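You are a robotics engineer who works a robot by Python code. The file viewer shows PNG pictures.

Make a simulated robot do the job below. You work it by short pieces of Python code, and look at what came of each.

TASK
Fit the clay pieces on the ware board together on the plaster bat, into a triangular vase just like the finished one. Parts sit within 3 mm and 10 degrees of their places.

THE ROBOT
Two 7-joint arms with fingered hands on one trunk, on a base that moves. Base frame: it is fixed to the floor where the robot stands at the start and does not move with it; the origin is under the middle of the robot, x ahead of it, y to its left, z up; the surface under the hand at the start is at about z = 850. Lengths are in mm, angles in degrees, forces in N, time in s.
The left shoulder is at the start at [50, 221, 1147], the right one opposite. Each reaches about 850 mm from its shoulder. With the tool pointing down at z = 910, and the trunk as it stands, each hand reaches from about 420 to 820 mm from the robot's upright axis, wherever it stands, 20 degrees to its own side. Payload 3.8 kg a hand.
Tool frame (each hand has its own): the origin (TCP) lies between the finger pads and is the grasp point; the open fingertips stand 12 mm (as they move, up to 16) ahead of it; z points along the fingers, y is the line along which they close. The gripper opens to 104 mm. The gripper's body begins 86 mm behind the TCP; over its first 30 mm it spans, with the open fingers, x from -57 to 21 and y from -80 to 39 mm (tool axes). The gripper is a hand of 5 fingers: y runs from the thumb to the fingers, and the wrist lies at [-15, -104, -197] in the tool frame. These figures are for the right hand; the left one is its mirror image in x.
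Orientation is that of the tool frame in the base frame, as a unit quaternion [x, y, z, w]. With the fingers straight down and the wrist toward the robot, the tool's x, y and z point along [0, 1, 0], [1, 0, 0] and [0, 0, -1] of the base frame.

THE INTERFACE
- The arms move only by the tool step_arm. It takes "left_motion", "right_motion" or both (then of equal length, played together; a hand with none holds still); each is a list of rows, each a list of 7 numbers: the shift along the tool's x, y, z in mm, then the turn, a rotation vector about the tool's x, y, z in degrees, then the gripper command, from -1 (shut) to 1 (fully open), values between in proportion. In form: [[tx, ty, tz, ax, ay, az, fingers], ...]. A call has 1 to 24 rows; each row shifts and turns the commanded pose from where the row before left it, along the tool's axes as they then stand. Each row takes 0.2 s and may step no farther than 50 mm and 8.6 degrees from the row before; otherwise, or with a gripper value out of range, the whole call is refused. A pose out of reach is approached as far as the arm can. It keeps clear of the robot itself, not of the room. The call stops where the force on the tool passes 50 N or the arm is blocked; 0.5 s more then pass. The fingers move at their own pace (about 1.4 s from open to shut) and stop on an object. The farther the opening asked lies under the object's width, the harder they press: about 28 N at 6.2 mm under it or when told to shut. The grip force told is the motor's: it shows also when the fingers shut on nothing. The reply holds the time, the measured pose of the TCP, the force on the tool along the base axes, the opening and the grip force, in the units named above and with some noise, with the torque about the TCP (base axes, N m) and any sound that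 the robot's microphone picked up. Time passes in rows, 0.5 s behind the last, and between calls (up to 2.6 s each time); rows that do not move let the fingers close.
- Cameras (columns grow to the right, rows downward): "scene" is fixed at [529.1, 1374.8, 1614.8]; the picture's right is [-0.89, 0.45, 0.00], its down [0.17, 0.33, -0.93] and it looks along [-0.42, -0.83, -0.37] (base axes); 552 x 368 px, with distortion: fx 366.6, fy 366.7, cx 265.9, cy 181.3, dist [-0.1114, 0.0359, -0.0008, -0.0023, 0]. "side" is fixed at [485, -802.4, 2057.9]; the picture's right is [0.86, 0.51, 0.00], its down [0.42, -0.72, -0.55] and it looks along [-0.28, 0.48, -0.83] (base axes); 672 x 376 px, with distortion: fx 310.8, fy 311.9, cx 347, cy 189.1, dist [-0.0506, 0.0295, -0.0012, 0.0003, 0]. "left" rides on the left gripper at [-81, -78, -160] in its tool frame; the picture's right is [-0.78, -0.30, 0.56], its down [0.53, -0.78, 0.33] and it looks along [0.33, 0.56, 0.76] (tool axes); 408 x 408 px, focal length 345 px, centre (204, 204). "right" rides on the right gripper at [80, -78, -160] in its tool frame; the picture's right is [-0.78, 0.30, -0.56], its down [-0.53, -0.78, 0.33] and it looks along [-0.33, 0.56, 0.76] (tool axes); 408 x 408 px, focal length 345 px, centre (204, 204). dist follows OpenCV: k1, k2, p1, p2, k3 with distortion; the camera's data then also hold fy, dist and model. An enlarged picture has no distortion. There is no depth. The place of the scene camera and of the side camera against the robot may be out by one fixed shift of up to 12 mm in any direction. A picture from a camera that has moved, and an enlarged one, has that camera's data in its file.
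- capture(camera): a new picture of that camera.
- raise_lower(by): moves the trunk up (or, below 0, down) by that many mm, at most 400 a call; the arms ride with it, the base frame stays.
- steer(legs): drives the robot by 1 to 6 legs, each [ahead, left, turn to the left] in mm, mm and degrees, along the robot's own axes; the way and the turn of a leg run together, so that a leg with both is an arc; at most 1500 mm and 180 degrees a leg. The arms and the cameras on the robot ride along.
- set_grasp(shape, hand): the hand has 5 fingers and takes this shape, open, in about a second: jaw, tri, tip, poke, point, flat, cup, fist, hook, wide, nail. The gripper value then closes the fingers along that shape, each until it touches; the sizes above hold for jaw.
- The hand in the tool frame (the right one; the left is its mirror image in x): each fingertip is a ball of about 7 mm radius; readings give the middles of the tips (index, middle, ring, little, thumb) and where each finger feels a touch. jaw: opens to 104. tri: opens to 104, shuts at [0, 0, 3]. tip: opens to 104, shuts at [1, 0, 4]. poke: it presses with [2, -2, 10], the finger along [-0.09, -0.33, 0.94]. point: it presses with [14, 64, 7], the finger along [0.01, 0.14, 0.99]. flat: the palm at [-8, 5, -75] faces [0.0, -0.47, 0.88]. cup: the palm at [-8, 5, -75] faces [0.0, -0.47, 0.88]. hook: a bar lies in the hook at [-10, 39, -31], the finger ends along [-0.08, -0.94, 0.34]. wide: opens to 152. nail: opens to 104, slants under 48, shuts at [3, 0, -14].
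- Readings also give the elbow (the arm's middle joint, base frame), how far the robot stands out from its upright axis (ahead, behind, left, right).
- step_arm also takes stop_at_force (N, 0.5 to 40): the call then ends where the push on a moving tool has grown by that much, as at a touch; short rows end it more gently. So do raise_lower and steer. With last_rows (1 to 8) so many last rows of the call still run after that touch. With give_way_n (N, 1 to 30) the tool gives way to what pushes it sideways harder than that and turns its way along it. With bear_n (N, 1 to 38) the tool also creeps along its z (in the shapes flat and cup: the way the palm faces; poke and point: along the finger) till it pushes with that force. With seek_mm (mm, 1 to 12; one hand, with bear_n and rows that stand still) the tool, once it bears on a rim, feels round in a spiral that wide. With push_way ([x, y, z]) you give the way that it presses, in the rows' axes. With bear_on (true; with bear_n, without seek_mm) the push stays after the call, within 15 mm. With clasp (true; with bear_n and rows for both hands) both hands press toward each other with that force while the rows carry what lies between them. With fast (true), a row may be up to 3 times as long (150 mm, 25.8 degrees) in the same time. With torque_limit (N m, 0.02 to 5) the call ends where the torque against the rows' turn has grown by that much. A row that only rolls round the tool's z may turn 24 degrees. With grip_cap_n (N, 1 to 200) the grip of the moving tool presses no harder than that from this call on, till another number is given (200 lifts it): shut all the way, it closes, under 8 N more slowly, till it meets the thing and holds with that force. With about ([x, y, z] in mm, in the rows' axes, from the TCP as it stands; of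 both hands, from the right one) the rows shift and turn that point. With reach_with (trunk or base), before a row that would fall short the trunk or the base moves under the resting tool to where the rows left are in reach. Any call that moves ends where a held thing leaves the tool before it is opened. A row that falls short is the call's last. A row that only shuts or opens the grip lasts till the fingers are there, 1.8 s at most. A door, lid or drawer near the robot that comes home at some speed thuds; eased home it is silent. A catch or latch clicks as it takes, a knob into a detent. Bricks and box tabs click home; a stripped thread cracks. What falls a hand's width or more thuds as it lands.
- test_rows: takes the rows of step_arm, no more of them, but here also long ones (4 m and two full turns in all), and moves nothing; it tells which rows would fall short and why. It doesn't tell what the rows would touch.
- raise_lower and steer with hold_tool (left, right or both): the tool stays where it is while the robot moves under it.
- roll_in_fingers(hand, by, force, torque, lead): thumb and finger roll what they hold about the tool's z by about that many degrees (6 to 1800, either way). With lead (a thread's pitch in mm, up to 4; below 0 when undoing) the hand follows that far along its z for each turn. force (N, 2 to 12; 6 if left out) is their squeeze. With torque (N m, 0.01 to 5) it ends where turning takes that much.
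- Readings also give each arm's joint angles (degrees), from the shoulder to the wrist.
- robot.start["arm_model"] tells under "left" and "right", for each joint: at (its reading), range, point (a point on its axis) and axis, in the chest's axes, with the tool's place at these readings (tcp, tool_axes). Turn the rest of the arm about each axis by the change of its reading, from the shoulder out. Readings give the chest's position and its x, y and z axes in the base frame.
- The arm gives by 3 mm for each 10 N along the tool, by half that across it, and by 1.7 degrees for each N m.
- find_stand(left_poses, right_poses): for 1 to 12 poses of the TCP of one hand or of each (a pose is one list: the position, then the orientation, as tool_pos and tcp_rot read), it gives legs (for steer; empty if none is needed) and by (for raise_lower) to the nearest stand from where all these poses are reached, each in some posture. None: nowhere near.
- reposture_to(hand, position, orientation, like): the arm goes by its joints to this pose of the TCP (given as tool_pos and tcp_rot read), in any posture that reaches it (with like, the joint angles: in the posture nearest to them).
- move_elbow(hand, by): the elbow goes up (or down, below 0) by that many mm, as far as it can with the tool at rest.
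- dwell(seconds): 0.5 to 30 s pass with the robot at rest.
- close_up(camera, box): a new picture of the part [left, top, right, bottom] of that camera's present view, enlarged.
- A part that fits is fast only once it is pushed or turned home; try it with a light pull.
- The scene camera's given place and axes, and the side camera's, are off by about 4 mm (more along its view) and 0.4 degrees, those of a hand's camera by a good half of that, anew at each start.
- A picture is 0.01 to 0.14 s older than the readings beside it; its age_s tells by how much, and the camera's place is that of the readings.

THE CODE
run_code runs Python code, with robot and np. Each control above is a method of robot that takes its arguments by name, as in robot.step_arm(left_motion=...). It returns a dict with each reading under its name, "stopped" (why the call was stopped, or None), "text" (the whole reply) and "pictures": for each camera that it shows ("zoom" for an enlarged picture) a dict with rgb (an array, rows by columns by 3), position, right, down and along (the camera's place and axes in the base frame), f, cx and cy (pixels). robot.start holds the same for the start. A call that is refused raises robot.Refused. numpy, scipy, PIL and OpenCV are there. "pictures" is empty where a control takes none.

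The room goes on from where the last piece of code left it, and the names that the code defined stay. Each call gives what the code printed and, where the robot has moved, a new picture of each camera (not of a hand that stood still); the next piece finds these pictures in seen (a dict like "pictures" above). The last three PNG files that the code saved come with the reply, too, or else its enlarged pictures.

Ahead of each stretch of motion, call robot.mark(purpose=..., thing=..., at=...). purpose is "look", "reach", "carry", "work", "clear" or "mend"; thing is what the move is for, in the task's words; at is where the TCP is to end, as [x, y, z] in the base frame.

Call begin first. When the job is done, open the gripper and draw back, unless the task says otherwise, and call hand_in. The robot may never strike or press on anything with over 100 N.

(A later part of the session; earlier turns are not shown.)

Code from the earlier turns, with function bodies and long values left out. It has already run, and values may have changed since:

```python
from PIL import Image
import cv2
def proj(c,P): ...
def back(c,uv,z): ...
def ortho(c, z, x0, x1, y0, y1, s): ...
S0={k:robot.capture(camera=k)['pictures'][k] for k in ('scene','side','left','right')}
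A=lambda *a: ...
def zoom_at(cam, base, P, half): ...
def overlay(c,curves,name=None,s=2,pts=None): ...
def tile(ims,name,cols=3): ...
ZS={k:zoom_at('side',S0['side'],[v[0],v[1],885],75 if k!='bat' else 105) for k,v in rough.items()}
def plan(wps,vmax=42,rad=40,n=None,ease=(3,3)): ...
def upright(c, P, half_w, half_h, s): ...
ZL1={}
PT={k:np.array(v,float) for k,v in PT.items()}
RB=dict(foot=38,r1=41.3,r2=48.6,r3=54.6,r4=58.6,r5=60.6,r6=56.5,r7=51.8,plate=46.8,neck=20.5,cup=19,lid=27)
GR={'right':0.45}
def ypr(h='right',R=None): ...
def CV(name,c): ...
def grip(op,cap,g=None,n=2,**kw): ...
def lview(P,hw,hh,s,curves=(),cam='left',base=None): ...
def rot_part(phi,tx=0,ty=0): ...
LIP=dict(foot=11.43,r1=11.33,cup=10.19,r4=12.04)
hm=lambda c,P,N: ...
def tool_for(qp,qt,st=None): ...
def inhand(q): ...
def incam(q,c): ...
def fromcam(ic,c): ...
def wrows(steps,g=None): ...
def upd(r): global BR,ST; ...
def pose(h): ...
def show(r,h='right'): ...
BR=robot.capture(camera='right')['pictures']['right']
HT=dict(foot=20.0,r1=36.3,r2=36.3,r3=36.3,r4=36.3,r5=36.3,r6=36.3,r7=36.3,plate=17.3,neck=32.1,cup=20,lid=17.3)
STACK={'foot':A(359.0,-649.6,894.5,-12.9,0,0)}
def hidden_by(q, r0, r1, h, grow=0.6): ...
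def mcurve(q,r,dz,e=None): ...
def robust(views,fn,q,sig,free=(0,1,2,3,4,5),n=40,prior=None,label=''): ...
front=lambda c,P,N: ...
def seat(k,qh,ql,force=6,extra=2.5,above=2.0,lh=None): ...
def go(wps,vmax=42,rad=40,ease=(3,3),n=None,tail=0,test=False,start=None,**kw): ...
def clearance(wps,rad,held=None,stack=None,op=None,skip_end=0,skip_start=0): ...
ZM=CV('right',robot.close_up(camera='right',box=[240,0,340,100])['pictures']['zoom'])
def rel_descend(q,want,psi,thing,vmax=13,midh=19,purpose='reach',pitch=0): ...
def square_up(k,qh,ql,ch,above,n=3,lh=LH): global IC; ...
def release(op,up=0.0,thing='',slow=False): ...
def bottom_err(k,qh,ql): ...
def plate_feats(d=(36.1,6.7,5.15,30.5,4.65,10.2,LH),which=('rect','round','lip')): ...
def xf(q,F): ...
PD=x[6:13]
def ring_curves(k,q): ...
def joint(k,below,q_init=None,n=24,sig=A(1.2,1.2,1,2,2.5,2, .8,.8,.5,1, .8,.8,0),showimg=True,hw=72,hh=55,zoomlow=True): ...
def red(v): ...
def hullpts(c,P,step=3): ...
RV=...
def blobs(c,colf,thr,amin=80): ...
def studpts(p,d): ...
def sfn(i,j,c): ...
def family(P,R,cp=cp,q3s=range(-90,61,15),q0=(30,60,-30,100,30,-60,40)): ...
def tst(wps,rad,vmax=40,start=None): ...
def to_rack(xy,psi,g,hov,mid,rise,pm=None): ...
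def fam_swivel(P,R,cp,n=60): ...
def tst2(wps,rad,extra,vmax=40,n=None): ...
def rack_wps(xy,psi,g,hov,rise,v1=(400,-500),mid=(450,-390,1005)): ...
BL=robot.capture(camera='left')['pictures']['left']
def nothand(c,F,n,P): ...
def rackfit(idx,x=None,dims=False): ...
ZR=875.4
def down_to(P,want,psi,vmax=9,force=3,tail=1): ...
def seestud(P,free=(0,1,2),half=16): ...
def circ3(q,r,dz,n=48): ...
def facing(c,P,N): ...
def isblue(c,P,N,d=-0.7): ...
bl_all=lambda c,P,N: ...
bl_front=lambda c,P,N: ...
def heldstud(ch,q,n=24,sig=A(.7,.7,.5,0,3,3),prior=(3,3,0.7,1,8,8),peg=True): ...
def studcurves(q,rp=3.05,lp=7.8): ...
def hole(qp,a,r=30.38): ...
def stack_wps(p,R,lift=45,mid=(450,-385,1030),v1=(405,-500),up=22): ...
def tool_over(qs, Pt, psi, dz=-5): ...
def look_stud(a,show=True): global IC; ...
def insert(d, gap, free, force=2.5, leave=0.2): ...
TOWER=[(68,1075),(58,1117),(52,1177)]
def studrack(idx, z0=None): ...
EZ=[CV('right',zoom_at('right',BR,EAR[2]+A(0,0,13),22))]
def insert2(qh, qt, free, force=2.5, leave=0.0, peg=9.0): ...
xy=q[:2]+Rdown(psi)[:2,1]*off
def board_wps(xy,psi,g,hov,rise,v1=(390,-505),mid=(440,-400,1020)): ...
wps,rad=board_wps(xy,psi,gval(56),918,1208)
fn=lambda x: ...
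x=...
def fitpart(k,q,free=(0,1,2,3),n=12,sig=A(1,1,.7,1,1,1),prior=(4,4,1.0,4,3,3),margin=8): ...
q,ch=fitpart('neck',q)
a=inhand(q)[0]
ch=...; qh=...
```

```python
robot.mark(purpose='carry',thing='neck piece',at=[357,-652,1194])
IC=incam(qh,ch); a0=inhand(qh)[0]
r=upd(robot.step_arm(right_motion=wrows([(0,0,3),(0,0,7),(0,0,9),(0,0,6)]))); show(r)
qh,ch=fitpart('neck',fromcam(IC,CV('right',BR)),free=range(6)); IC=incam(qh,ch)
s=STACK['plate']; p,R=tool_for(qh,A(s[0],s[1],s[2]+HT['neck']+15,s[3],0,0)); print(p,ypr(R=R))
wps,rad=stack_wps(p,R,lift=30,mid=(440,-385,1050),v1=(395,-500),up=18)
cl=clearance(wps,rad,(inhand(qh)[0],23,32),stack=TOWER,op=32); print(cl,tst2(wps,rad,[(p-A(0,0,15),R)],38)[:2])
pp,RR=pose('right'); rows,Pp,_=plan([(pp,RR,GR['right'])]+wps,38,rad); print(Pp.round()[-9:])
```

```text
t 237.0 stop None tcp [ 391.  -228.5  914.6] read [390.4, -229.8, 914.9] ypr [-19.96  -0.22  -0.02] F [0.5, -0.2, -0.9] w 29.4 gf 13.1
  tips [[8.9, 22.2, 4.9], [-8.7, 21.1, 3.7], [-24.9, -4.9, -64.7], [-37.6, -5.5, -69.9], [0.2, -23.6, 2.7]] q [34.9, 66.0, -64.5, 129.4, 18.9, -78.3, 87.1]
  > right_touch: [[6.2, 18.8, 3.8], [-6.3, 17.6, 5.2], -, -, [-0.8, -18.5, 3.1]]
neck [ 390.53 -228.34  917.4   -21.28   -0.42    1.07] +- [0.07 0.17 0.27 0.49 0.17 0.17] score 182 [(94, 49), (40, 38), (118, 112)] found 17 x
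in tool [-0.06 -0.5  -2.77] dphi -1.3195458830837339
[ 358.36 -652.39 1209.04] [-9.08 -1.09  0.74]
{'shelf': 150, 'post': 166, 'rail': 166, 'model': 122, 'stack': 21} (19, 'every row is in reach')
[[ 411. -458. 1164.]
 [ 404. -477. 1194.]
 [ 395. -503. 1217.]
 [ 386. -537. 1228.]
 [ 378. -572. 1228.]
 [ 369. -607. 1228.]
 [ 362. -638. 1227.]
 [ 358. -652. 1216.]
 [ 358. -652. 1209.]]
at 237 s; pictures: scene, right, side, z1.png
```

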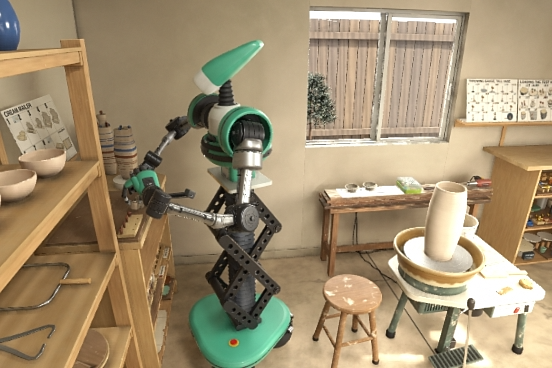

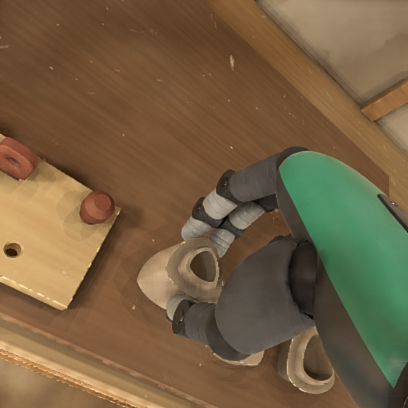

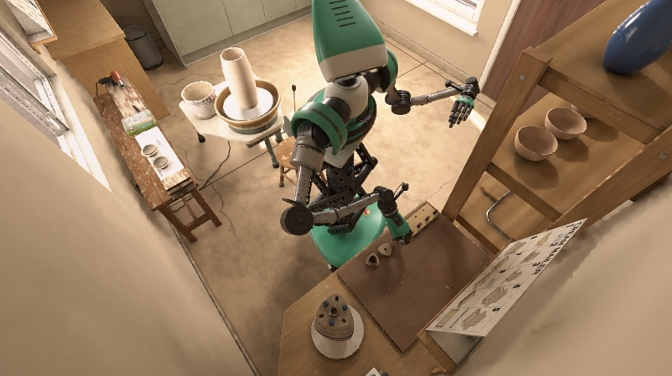

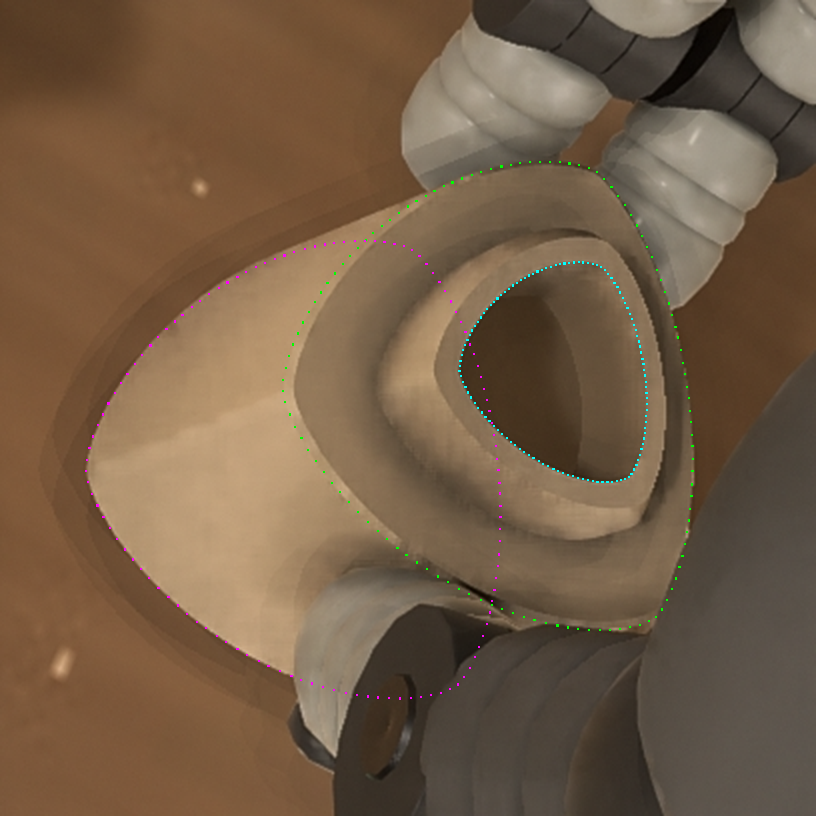

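```python
r=go(wps,vmax=37,rad=rad,tail=2)
def look_neck():
    q=fromcam(IC,CV('right',BR)); q,c1=fitpart('neck',q,free=range(6),sig=A(.5,.5,.4,1,1,1),prior=(3,3,.7,3,3,3))
    c2=CV('right',zoom_at('right',BR,mcurve(STACK['plate'],42,0)[0],4)); hid=hidden_by(q,RB['neck'],PT['neck'][4],HT['neck'])
    F=plate_feats(tuple(PD),('rect',)); SP=lambda qp,a:np.r_[hole(qp,a),0,0,0]
    fn=lambda qp:[xf(qp,F),mcurve(qp,45.5,0)]
    P0=fn(STACK['plate']); ms=[hid(c2,*P0[i]) for i in(0,1)]
    qp=robust([(c2,[(0,0,lambda c,P,N:hm(c,P,N)&ms[0]),(1,0,lambda c,P,N:hm(c,P,N)&ms[1])],0.12)],fn,STACK['plate'],A(2,2,1.2,1,0,0),n=30,free=(0,1,2,3),prior=(5,5,1.5,0.7,1,1),label='plate')
    b=q[:3]+rot_part(*q[3:6])@A(0,0,-HT['neck']); print('bottom - seat',b-qp[:3],'dphi',q[3]-qp[3])
    cv=[ring_curves('neck',q)[0][0],ring_curves('neck',q)[1][0],mcurve(q,RB['neck'],-HT['neck'])[0]]+[c[0] for c in fn(qp)]
    overlay(c2,cv,'z1.png',s=2.4)
    zl=CV('left',zoom_at('left',BL,STACK['plate'][:3]+A(0,0,22),55))
    overlay(upright(zl,STACK['plate'][:3]+A(0,0,24),56,34,13),cv[:3]+cv[4:],'z2.png',s=1); return q,qp,c1,zl
qh,qp,c1,zl=look_neck()
```

```text
t 241.6 stop None tcp [ 361.3 -656.7 1207. ] read [360.6, -656.7, 1207.5] ypr [-9.02 -0.82  0.86] F [0.01, 0.15, -0.92] w 29.0 gf 12.8
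  tips [[8.9, 22.2, 4.9], [-8.7, 21.1, 3.7], [-24.9, -4.9, -64.7], [-37.6, -5.5, -69.9], [0.2, -23.6, 2.7]] q [63.3, 107.8, -52.7, 81.8, 106.8, -64.7, -14.6]
  > right_touch: [[6.3, 18.4, 3.8], [-6.3, 17.5, 4.9], -, -, [0.8, -18.3, 2.6]]
neck [ 361.12 -657.02 1209.25  -10.56    0.22    0.62] +- [0.1  0.14 0.26 0.5  0.17 0.16] score 163 [(109, 58), (38, 38), (120, 87)] found 18 x
in tool [-0.26 -0.06 -2.21] dphi -1.5413844673397765
plate [ 358.12 -652.75 1164.26  -10.33    0.      0.  ] +- [0.06 0.08 0.24 0.1 ] score 78 [(62, 35), (83, 60)] found 44 x
bottom - seat [ 2.65 -4.14 12.89] dphi -0.2305637158665519
at 242 s; pictures: scene, right, side, z1.png, z2.png
```

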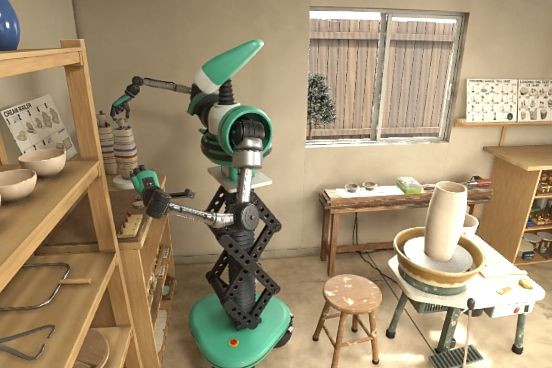

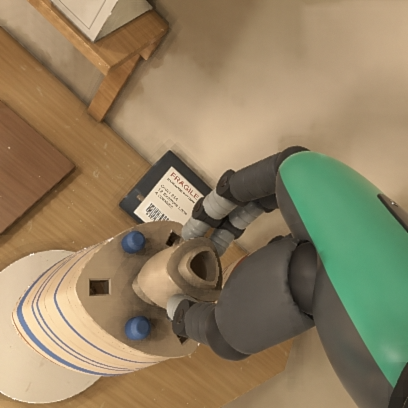

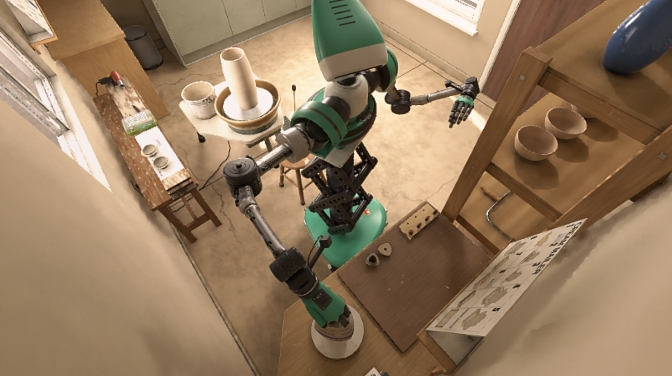

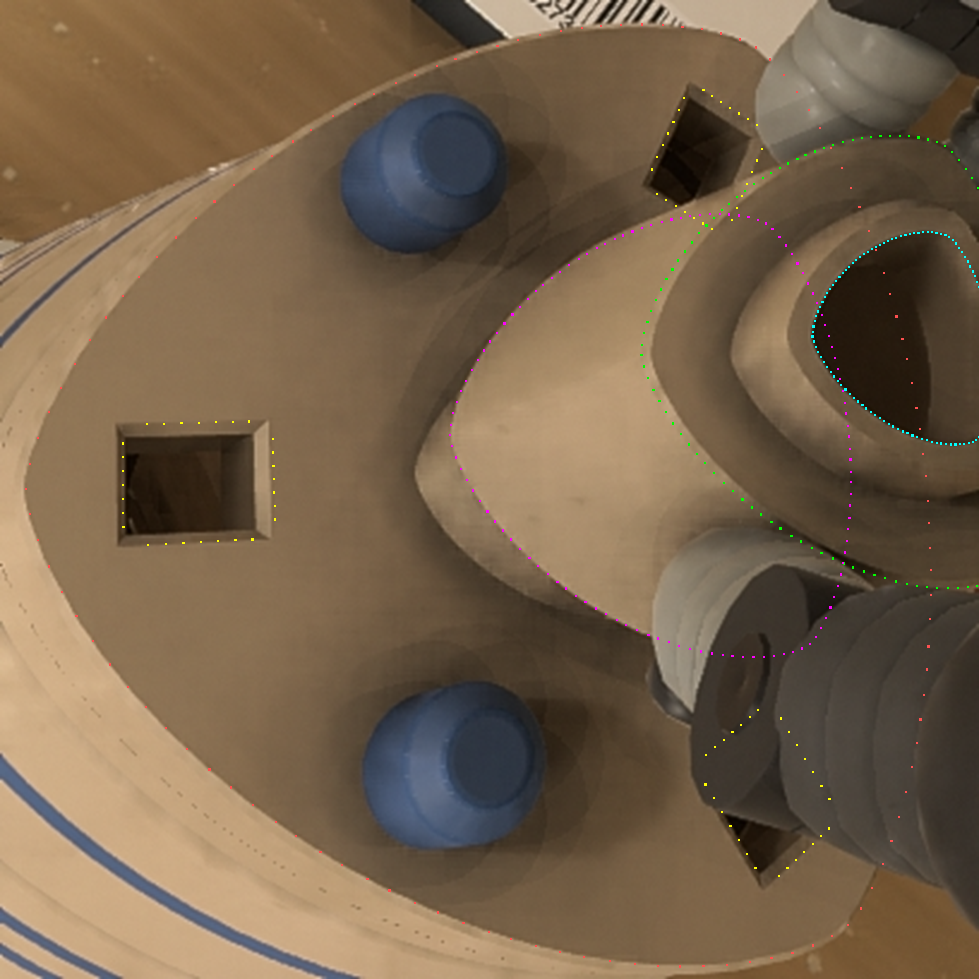

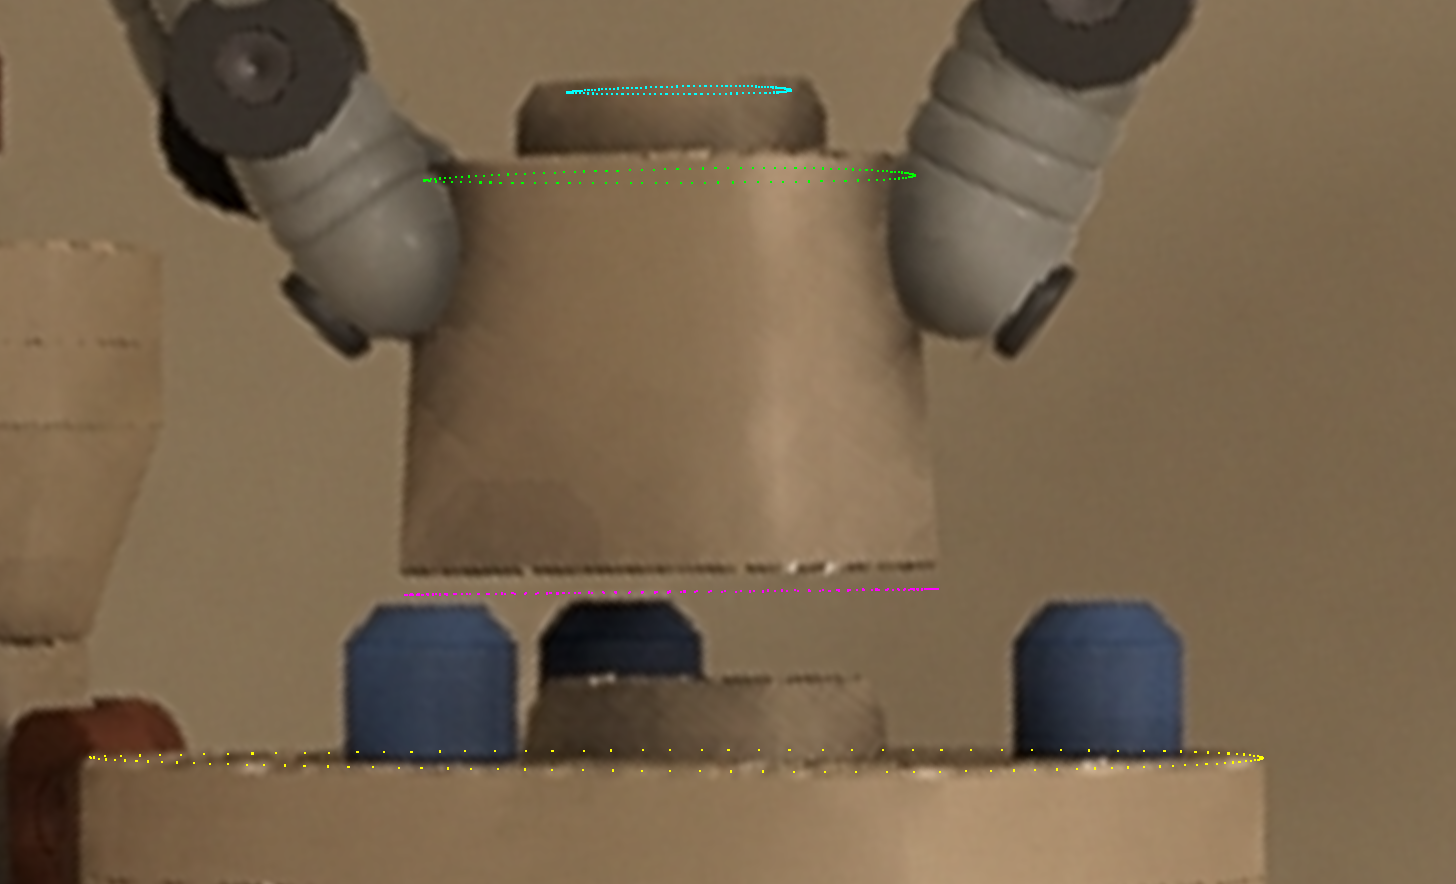

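```python
PD=np.array(PD); PF=plate_feats(tuple(PD),('rect',)); IC=incam(qh,c1)
qh,ql,ch=joint('neck','plate',q_init=qh+A(-.5,.7,1.3,0,0,0),hw=56,hh=42,sig=A(.8,.8,.6,1,1,1,.6,.6,.4,.5,.6,.6,0))
```

```text
joint [ 360.95 -656.82 1209.69  -10.7     0.5     0.83  358.21 -652.81 1164.01  -10.31   -0.09   -0.63   31.73] +- [0.08 0.11 0.19 0.48 0.15 0.15 0.06 0.07 0.19 0.1  0.23 0.25 0.1 ] score 435 [(109, 51), (38, 38), (83, 65), (62, 37), (99, 92), (63, 63), (61, 43), (51, 49), (89, 88)] found 36 x
held [ 360.93 -656.79 1209.74  -10.68    0.49    0.81] low [ 358.2  -652.81 1164.05  -10.36] leftshift [ 0.03 -0.65] H 31.73 rel [ 2.73 -3.98 45.69]
at 242 s; pictures: z1.png
```

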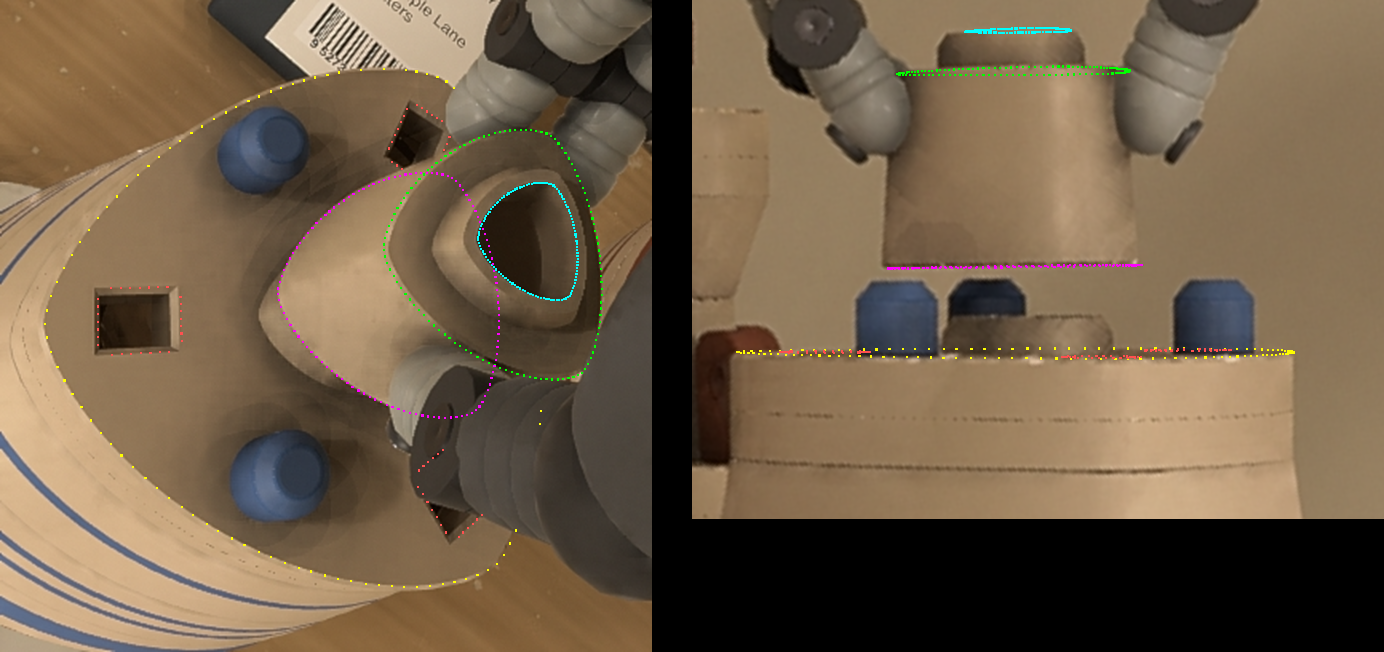

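```python
HT['neck']=31.8
r=square_up('neck',qh,ql,ch,2.0,n=3,lh=6.1)
qh,ql,ch=joint('neck','plate',hw=56,hh=42,sig=A(.8,.8,.6,1,1,1,.8,.8,.4,.5,.6,.6,0)); bottom_err('neck',qh,ql)
```

```text
t 242.7 stop None tcp [ 357.  -651.1 1200.7] read [356.6, -651.0, 1202.4] ypr [-8.78 -1.42  0.67] F [0.5, 0.5, -1.4] w 29.6 gf 13.1
  tips [[8.3, 21.4, 4.5], [-9.0, 19.2, 3.7], [-25.6, -4.4, -65.2], [-37.6, -5.5, -69.9], [0.2, -24.1, 3.4]] q [63.9, 109.9, -55.3, 84.5, 108.1, -62.0, -14.7]
  > right_touch: [[5.8, 17.7, 3.3], [-6.4, 16.6, 4.7], -, -, [0.2, -18.7, 2.8]]
joint [ 356.28 -651.15 1203.01  -11.04    0.68   -0.24  357.32 -651.81 1163.11  -10.47   -1.22   -0.98   31.75] +- [0.1  0.13 0.23 0.5  0.15 0.15 0.07 0.08 0.24 0.13 0.27 0.3  0.11] score 394 [(106, 47), (37, 37), (76, 59), (38, 14), (105, 92), (69, 66), (32, 32), (52, 52), (92, 92)] found 32 x
held [ 356.25 -651.1  1203.08  -10.95    0.75   -0.22] low [ 357.3  -651.79 1163.2   -10.43] leftshift [-1.21 -0.89] H 31.65 rel [-1.06  0.69 39.88]
bottom error [-0.93  1.1 ] yaw -0.52 tilt [ 0.75 -0.22]
at 243 s; pictures: scene, right, side, z1.png
```

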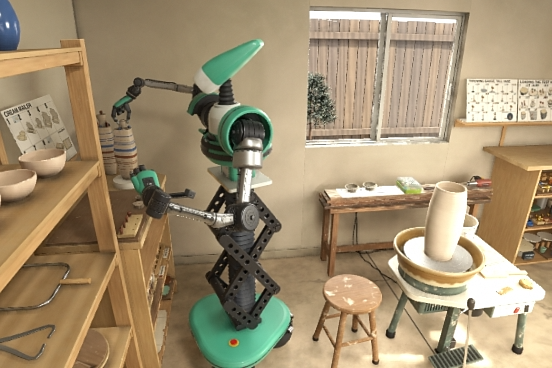

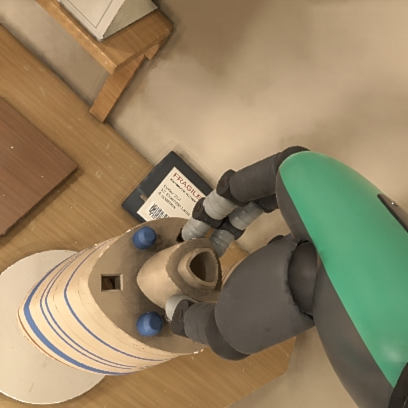

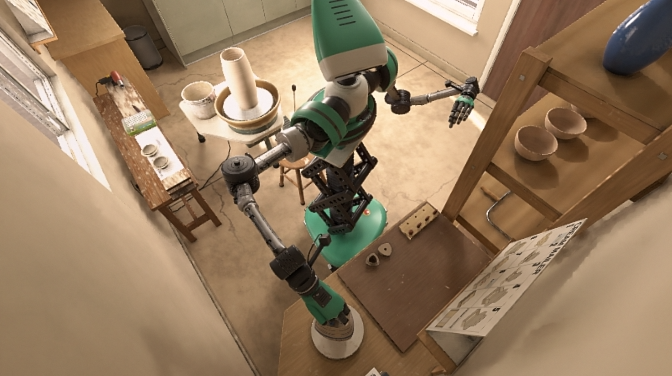

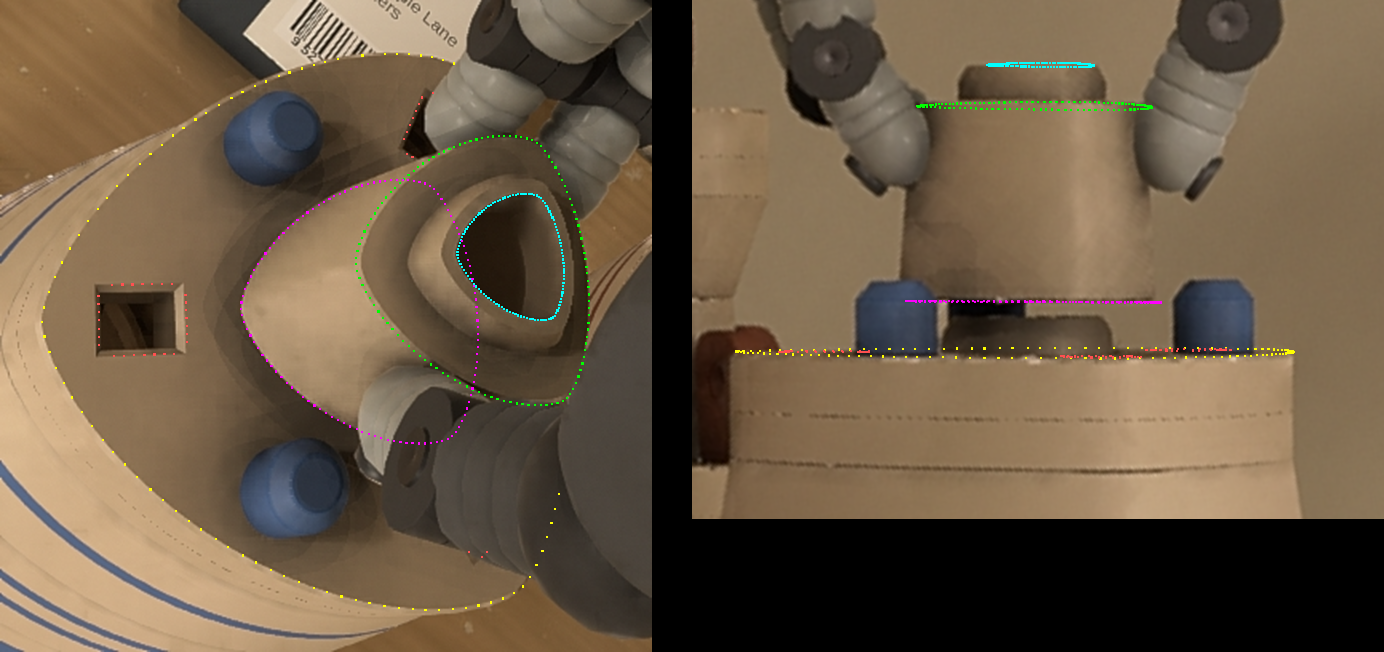

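```python
IC=incam(qh,ch); ql2=ql.copy(); ql2[:2]+=A(-0.4,0.5)
r=seat('neck',qh,ql2,force=4,extra=1.5,above=1.2,lh=6.1)
lview(STACK['plate'][:3]+A(0,0,14),56,34,13).save('z2.png')
ch2=CV('right',zoom_at('right',BR,mcurve(STACK['plate'],42,0)[0],4)); overlay(ch2,[],'z1.png',s=2)
```

```text
t 244.0 stop None tcp [ 358.7 -651.1 1193. ] read [358.3, -652.5, 1193.5] ypr [-8.21 -1.76  0.01] F [-0.2, -0.5, 2.0] w 29.6 gf 13.0
  tips [[8.3, 21.4, 4.5], [-9.7, 21.7, 4.7], [-25.6, -4.4, -65.2], [-37.6, -5.5, -69.9], [-1.0, -24.3, 3.2]] q [64.0, 110.2, -57.0, 85.2, 108.3, -60.1, -15.5]
  > right_touch: [[5.6, 17.4, 4.4], [-5.8, 17.4, 3.6], -, -, [0.2, -19.2, 2.2]]
part by rigid grip [ 357.98 -651.02 1195.38  -10.39    0.06   -0.46] above seat 0.37
at 244 s; pictures: scene, right, side, z2.png, z1.png
```

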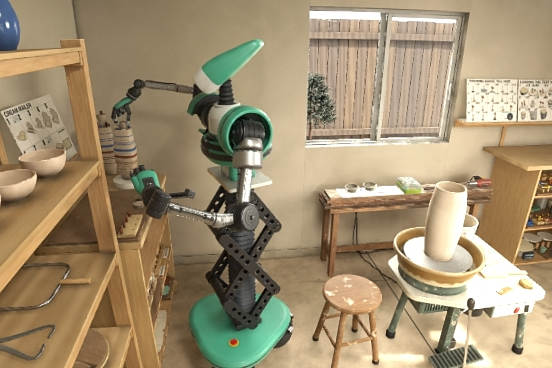

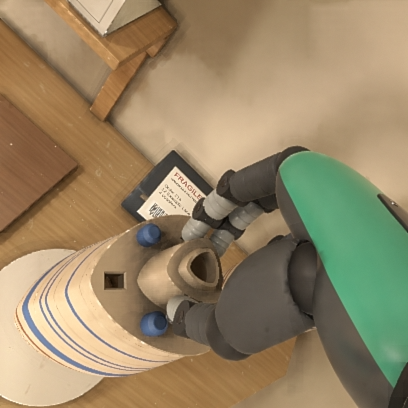

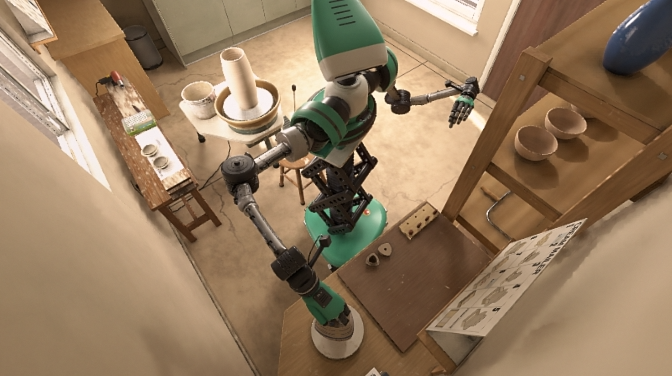

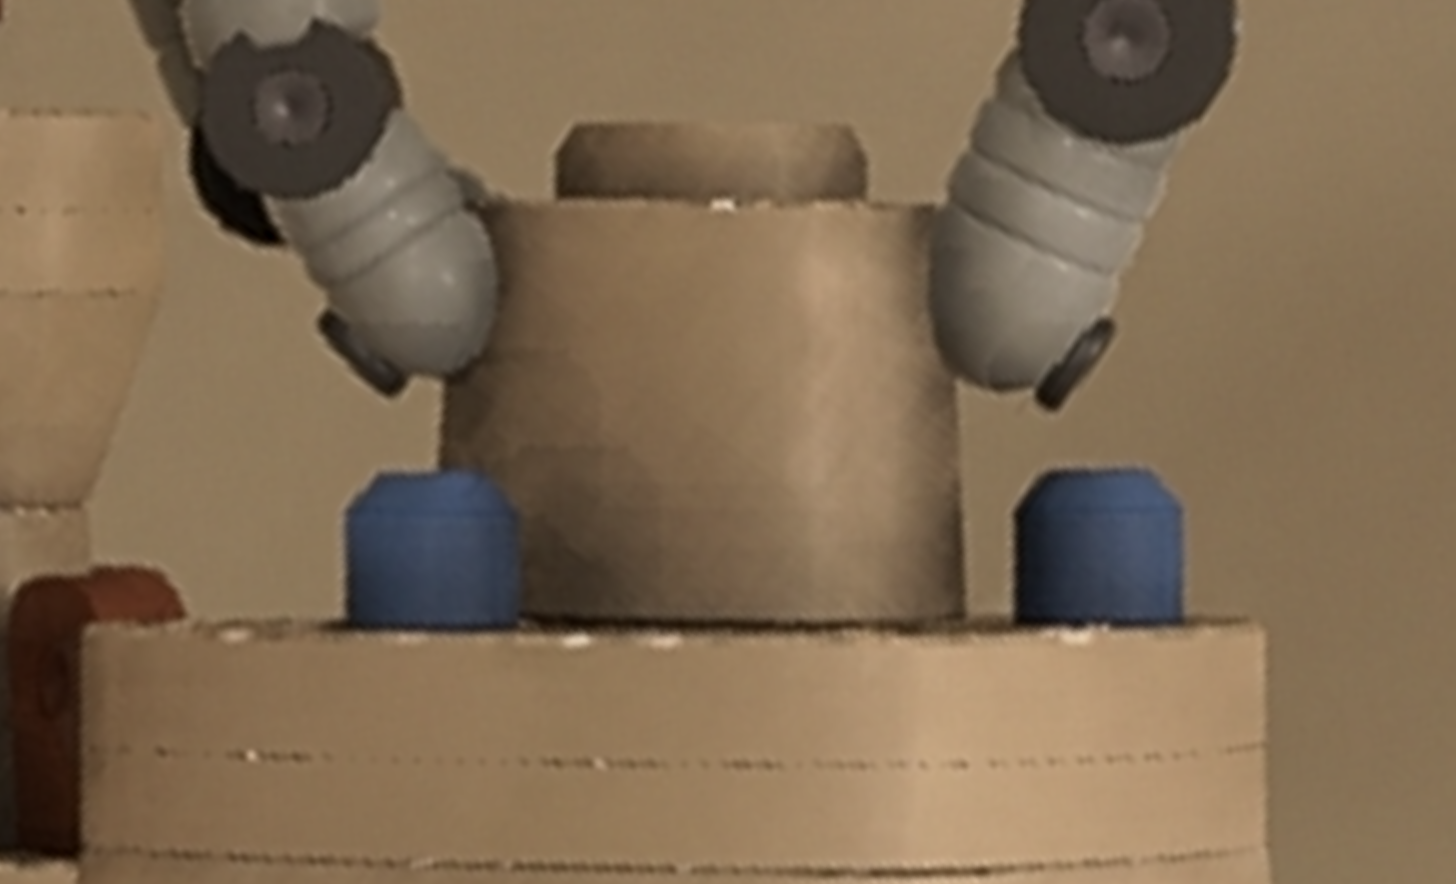

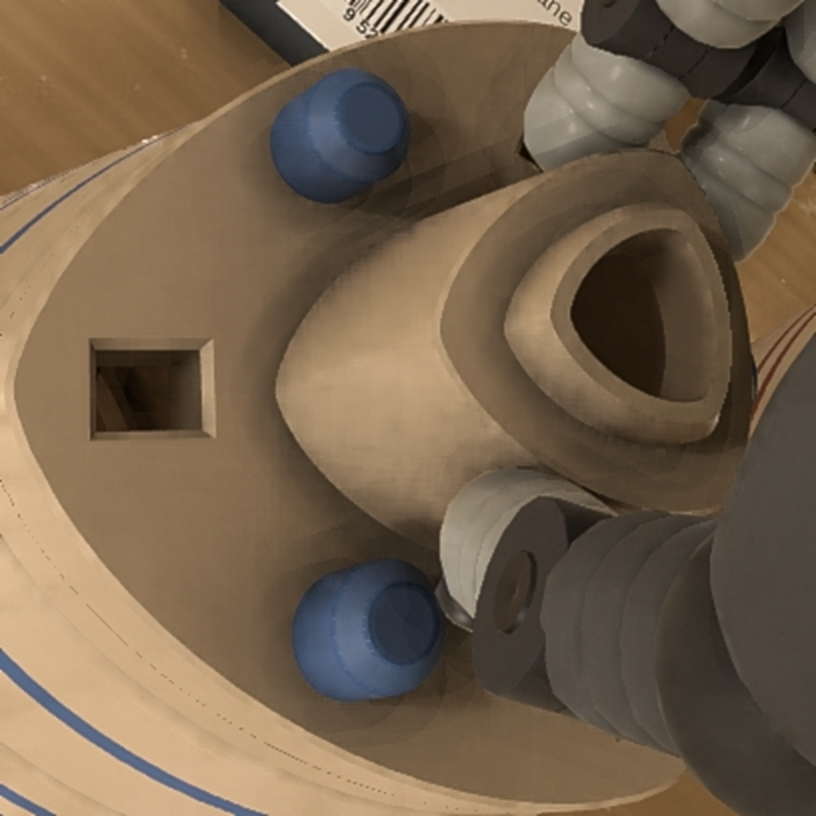

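```python
r=release(50,0,'neck piece')
qn,ch=fitpart('neck',A(357.8,-651.6,1195.8,-10.4,0,0)); STACK['neck']=A(357.8,-652.3,1196.4,qn[3],0,0)
def planeview(c,P0,eu,ev,hu,hv,s):
    U,V=np.meshgrid((np.arange(int(2*hu*s))+.5)/s-hu,hv-(np.arange(int(2*hv*s))+.5)/s)
    uv=proj(c,P0+U[...,None]*eu+V[...,None]*ev).astype(np.float32)-0.5
    return Image.fromarray(cv2.remap(c['rgb'],uv[...,0],uv[...,1],cv2.INTER_CUBIC))
nb=A(np.cos(np.radians(-19.85)),np.sin(np.radians(-19.85)),0); tb=np.cross([0,0,1.],nb)
for uv in [(1000-816,578),(1188-816,703)]: print(back(EZ[0],A(*uv)/2,ZR))
m=(back(EZ[0],A(184,578)/2,ZR)+back(EZ[0],A(372,703)/2,ZR))/2+nb*5.1; print(m)
ims=[planeview(c,m-nb*3.2+A(0,0,13),-tb,A(0,0,1.),16,16,16) for c in EZ]
zl=CV('left',zoom_at('left',BL,A(490,-880,1160),30)); ims.append(overlay(upright(zl,A(490,-885,1160),20,20,13),[],s=1))
tile(ims,'z2.png')
```

```text
t 245.5 stop None tcp [ 358.6 -651.2 1192.6] read [358.2, -652.7, 1193.1] ypr [-8.22 -1.74 -0.01] F [0.25, -0.07, 0.53] w 50.6 gf 0.0
  tips [[8.3, 32.2, 4.7], [-8.4, 32.6, 3.9], [-25.5, -6.6, -56.0], [-35.8, -8.4, -62.5], [0.6, -32.5, 2.8]] q [64.0, 110.2, -57.0, 85.2, 108.3, -60.0, -15.5]
neck [ 357.83 -651.4  1195.74   -8.47    0.      0.  ] +- [0.09 0.12 0.23 0.38] score 169 [(107, 54), (48, 42), (119, 87)] found 18 x
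in tool [-0.26 -0.63 -3.19] dphi -0.2545805747403165
[472.97 -27.18 875.4 ]
[468.34 -39.55 875.4 ]
[475.46 -35.1  875.4 ]
at 246 s; pictures: scene, right, side, z1.png, z2.png
```

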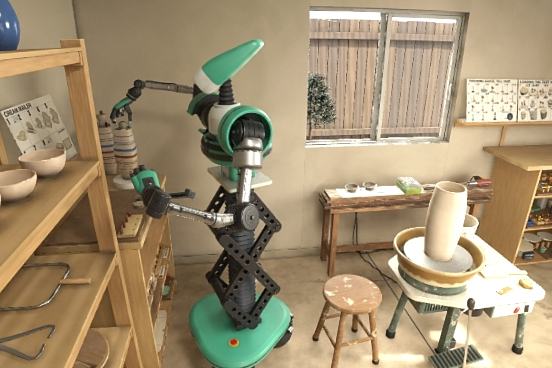

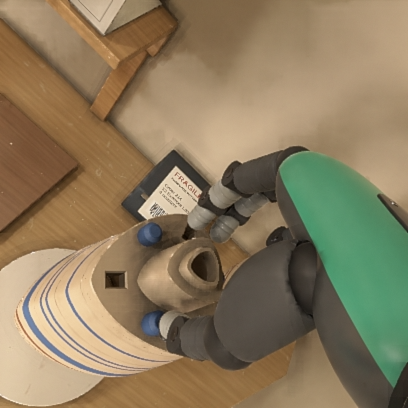

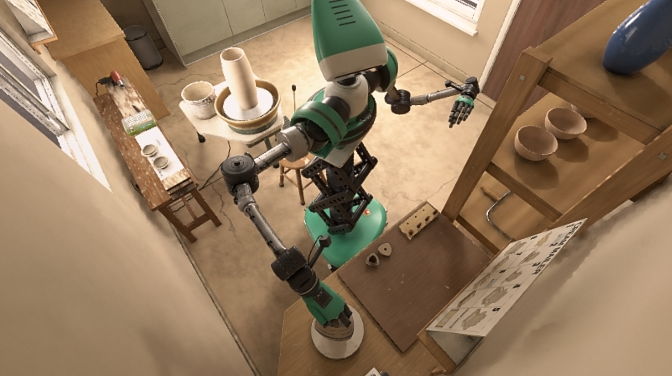

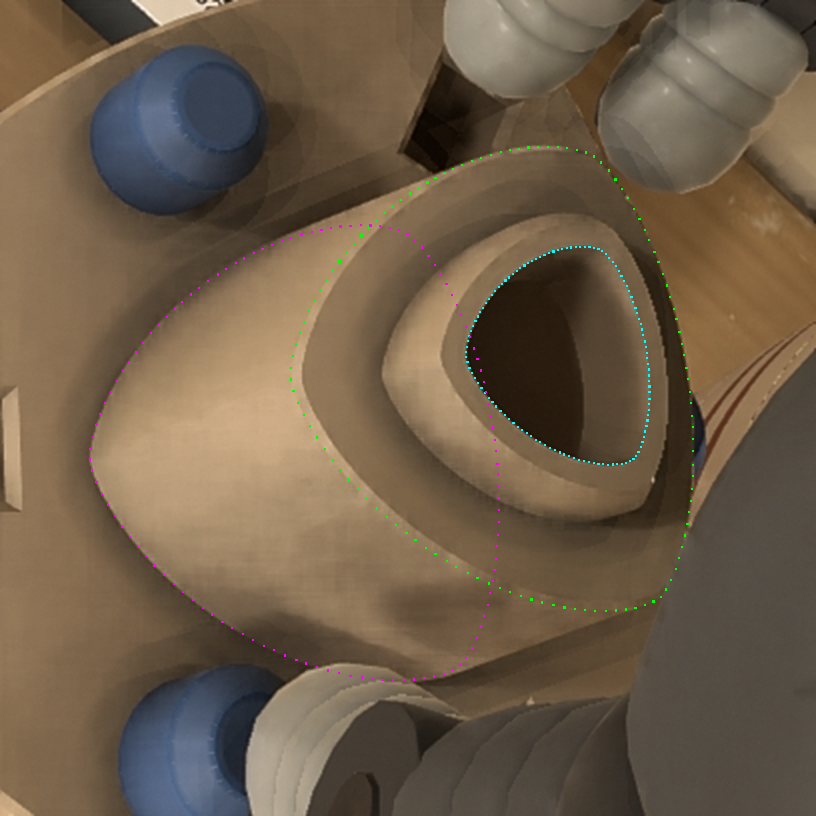

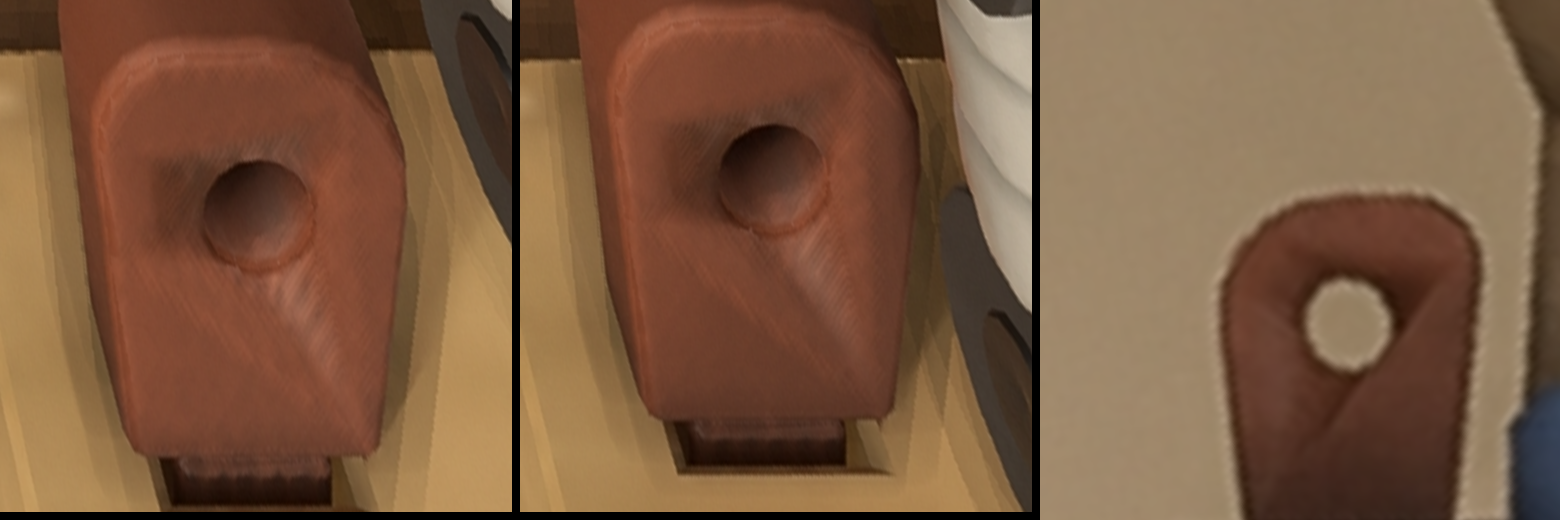

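```python
EAR=[A(475.5,-35.1,ZR)-tb*50*(2-i) for i in range(3)]; print(EAR)
ims=[]
for c in (RV['l1'],CV('side',zoom_at('side',S0['side'],EAR[1],40))):
    ims+=[planeview(c,E_+A(0,0,13)-nb*3.2*(1 if c is RV['l1'] else -1),-tb,A(0,0,1.),20,22,9) for E_ in EAR]
tile(ims,'z1.png',3)
zs=CV('side',zoom_at('side',S0['side'],A(455,-885,1165),55)); zc=CV('scene',zoom_at('scene',S0['scene'],A(455,-885,1175),55))
tile([overlay(zs,[],s=1.6),overlay(upright(zc,A(455,-885,1180),60,50,5),[],s=1)],'z2.png')
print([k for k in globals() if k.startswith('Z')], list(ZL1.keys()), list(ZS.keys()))
```

```text
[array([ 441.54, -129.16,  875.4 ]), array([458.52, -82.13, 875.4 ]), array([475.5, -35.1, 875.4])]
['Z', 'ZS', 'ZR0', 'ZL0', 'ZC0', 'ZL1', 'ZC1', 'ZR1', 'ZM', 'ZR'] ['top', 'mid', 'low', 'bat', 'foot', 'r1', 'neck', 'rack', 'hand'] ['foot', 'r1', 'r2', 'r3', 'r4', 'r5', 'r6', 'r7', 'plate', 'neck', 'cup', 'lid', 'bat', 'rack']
at 246 s; pictures: z1.png
```

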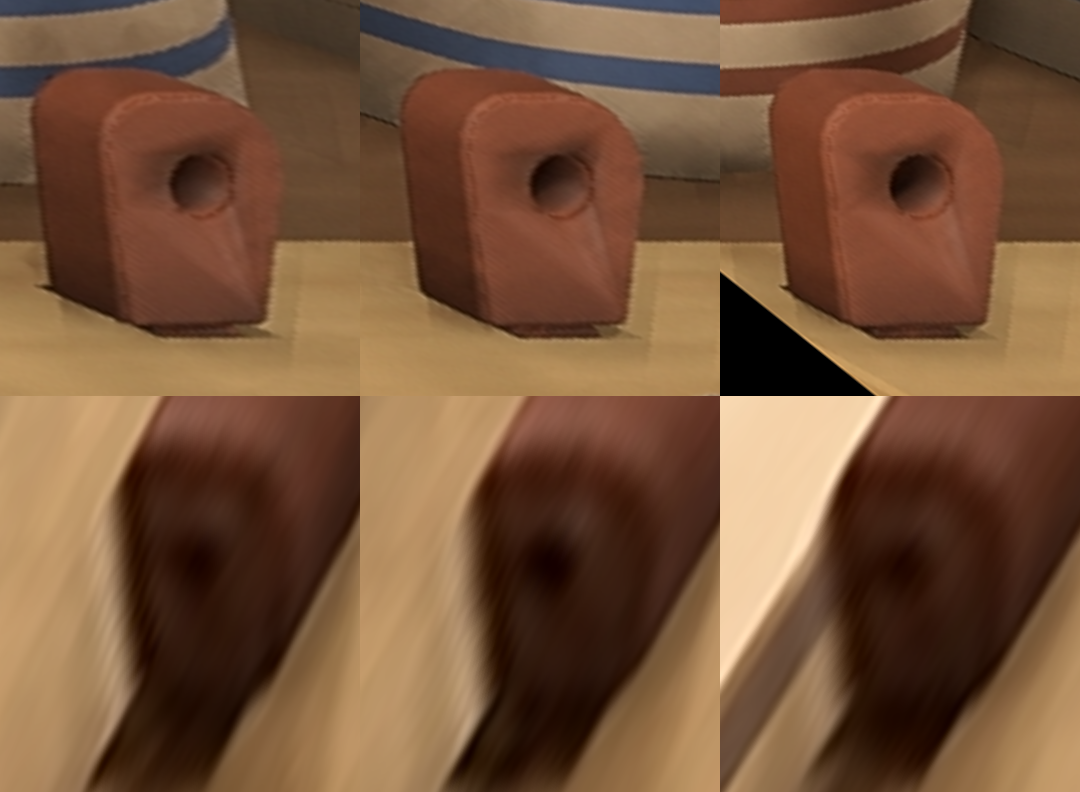

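```python
print(type(ZM), list(ZM.keys()) if isinstance(ZM,dict) else len(ZM))
overlay(zs,[],'m1.png',s=2)
u=CV('left',ZL1['top']); overlay(upright(u,A(455,-885,1165),62,36,12),[],'m2.png',s=1)
zl=CV('left',zoom_at('left',BL,A(455,-885,1160),60)); overlay(upright(zl,A(455,-885,1165),62,36,12),[],'m3.png',s=1)
```

```text
<class 'dict'> ['position', 'right', 'down', 'along', 'f', 'cx', 'cy', 'age_s', 'rgb']
at 246 s; pictures: m1.png, m2.png, m3.png
```

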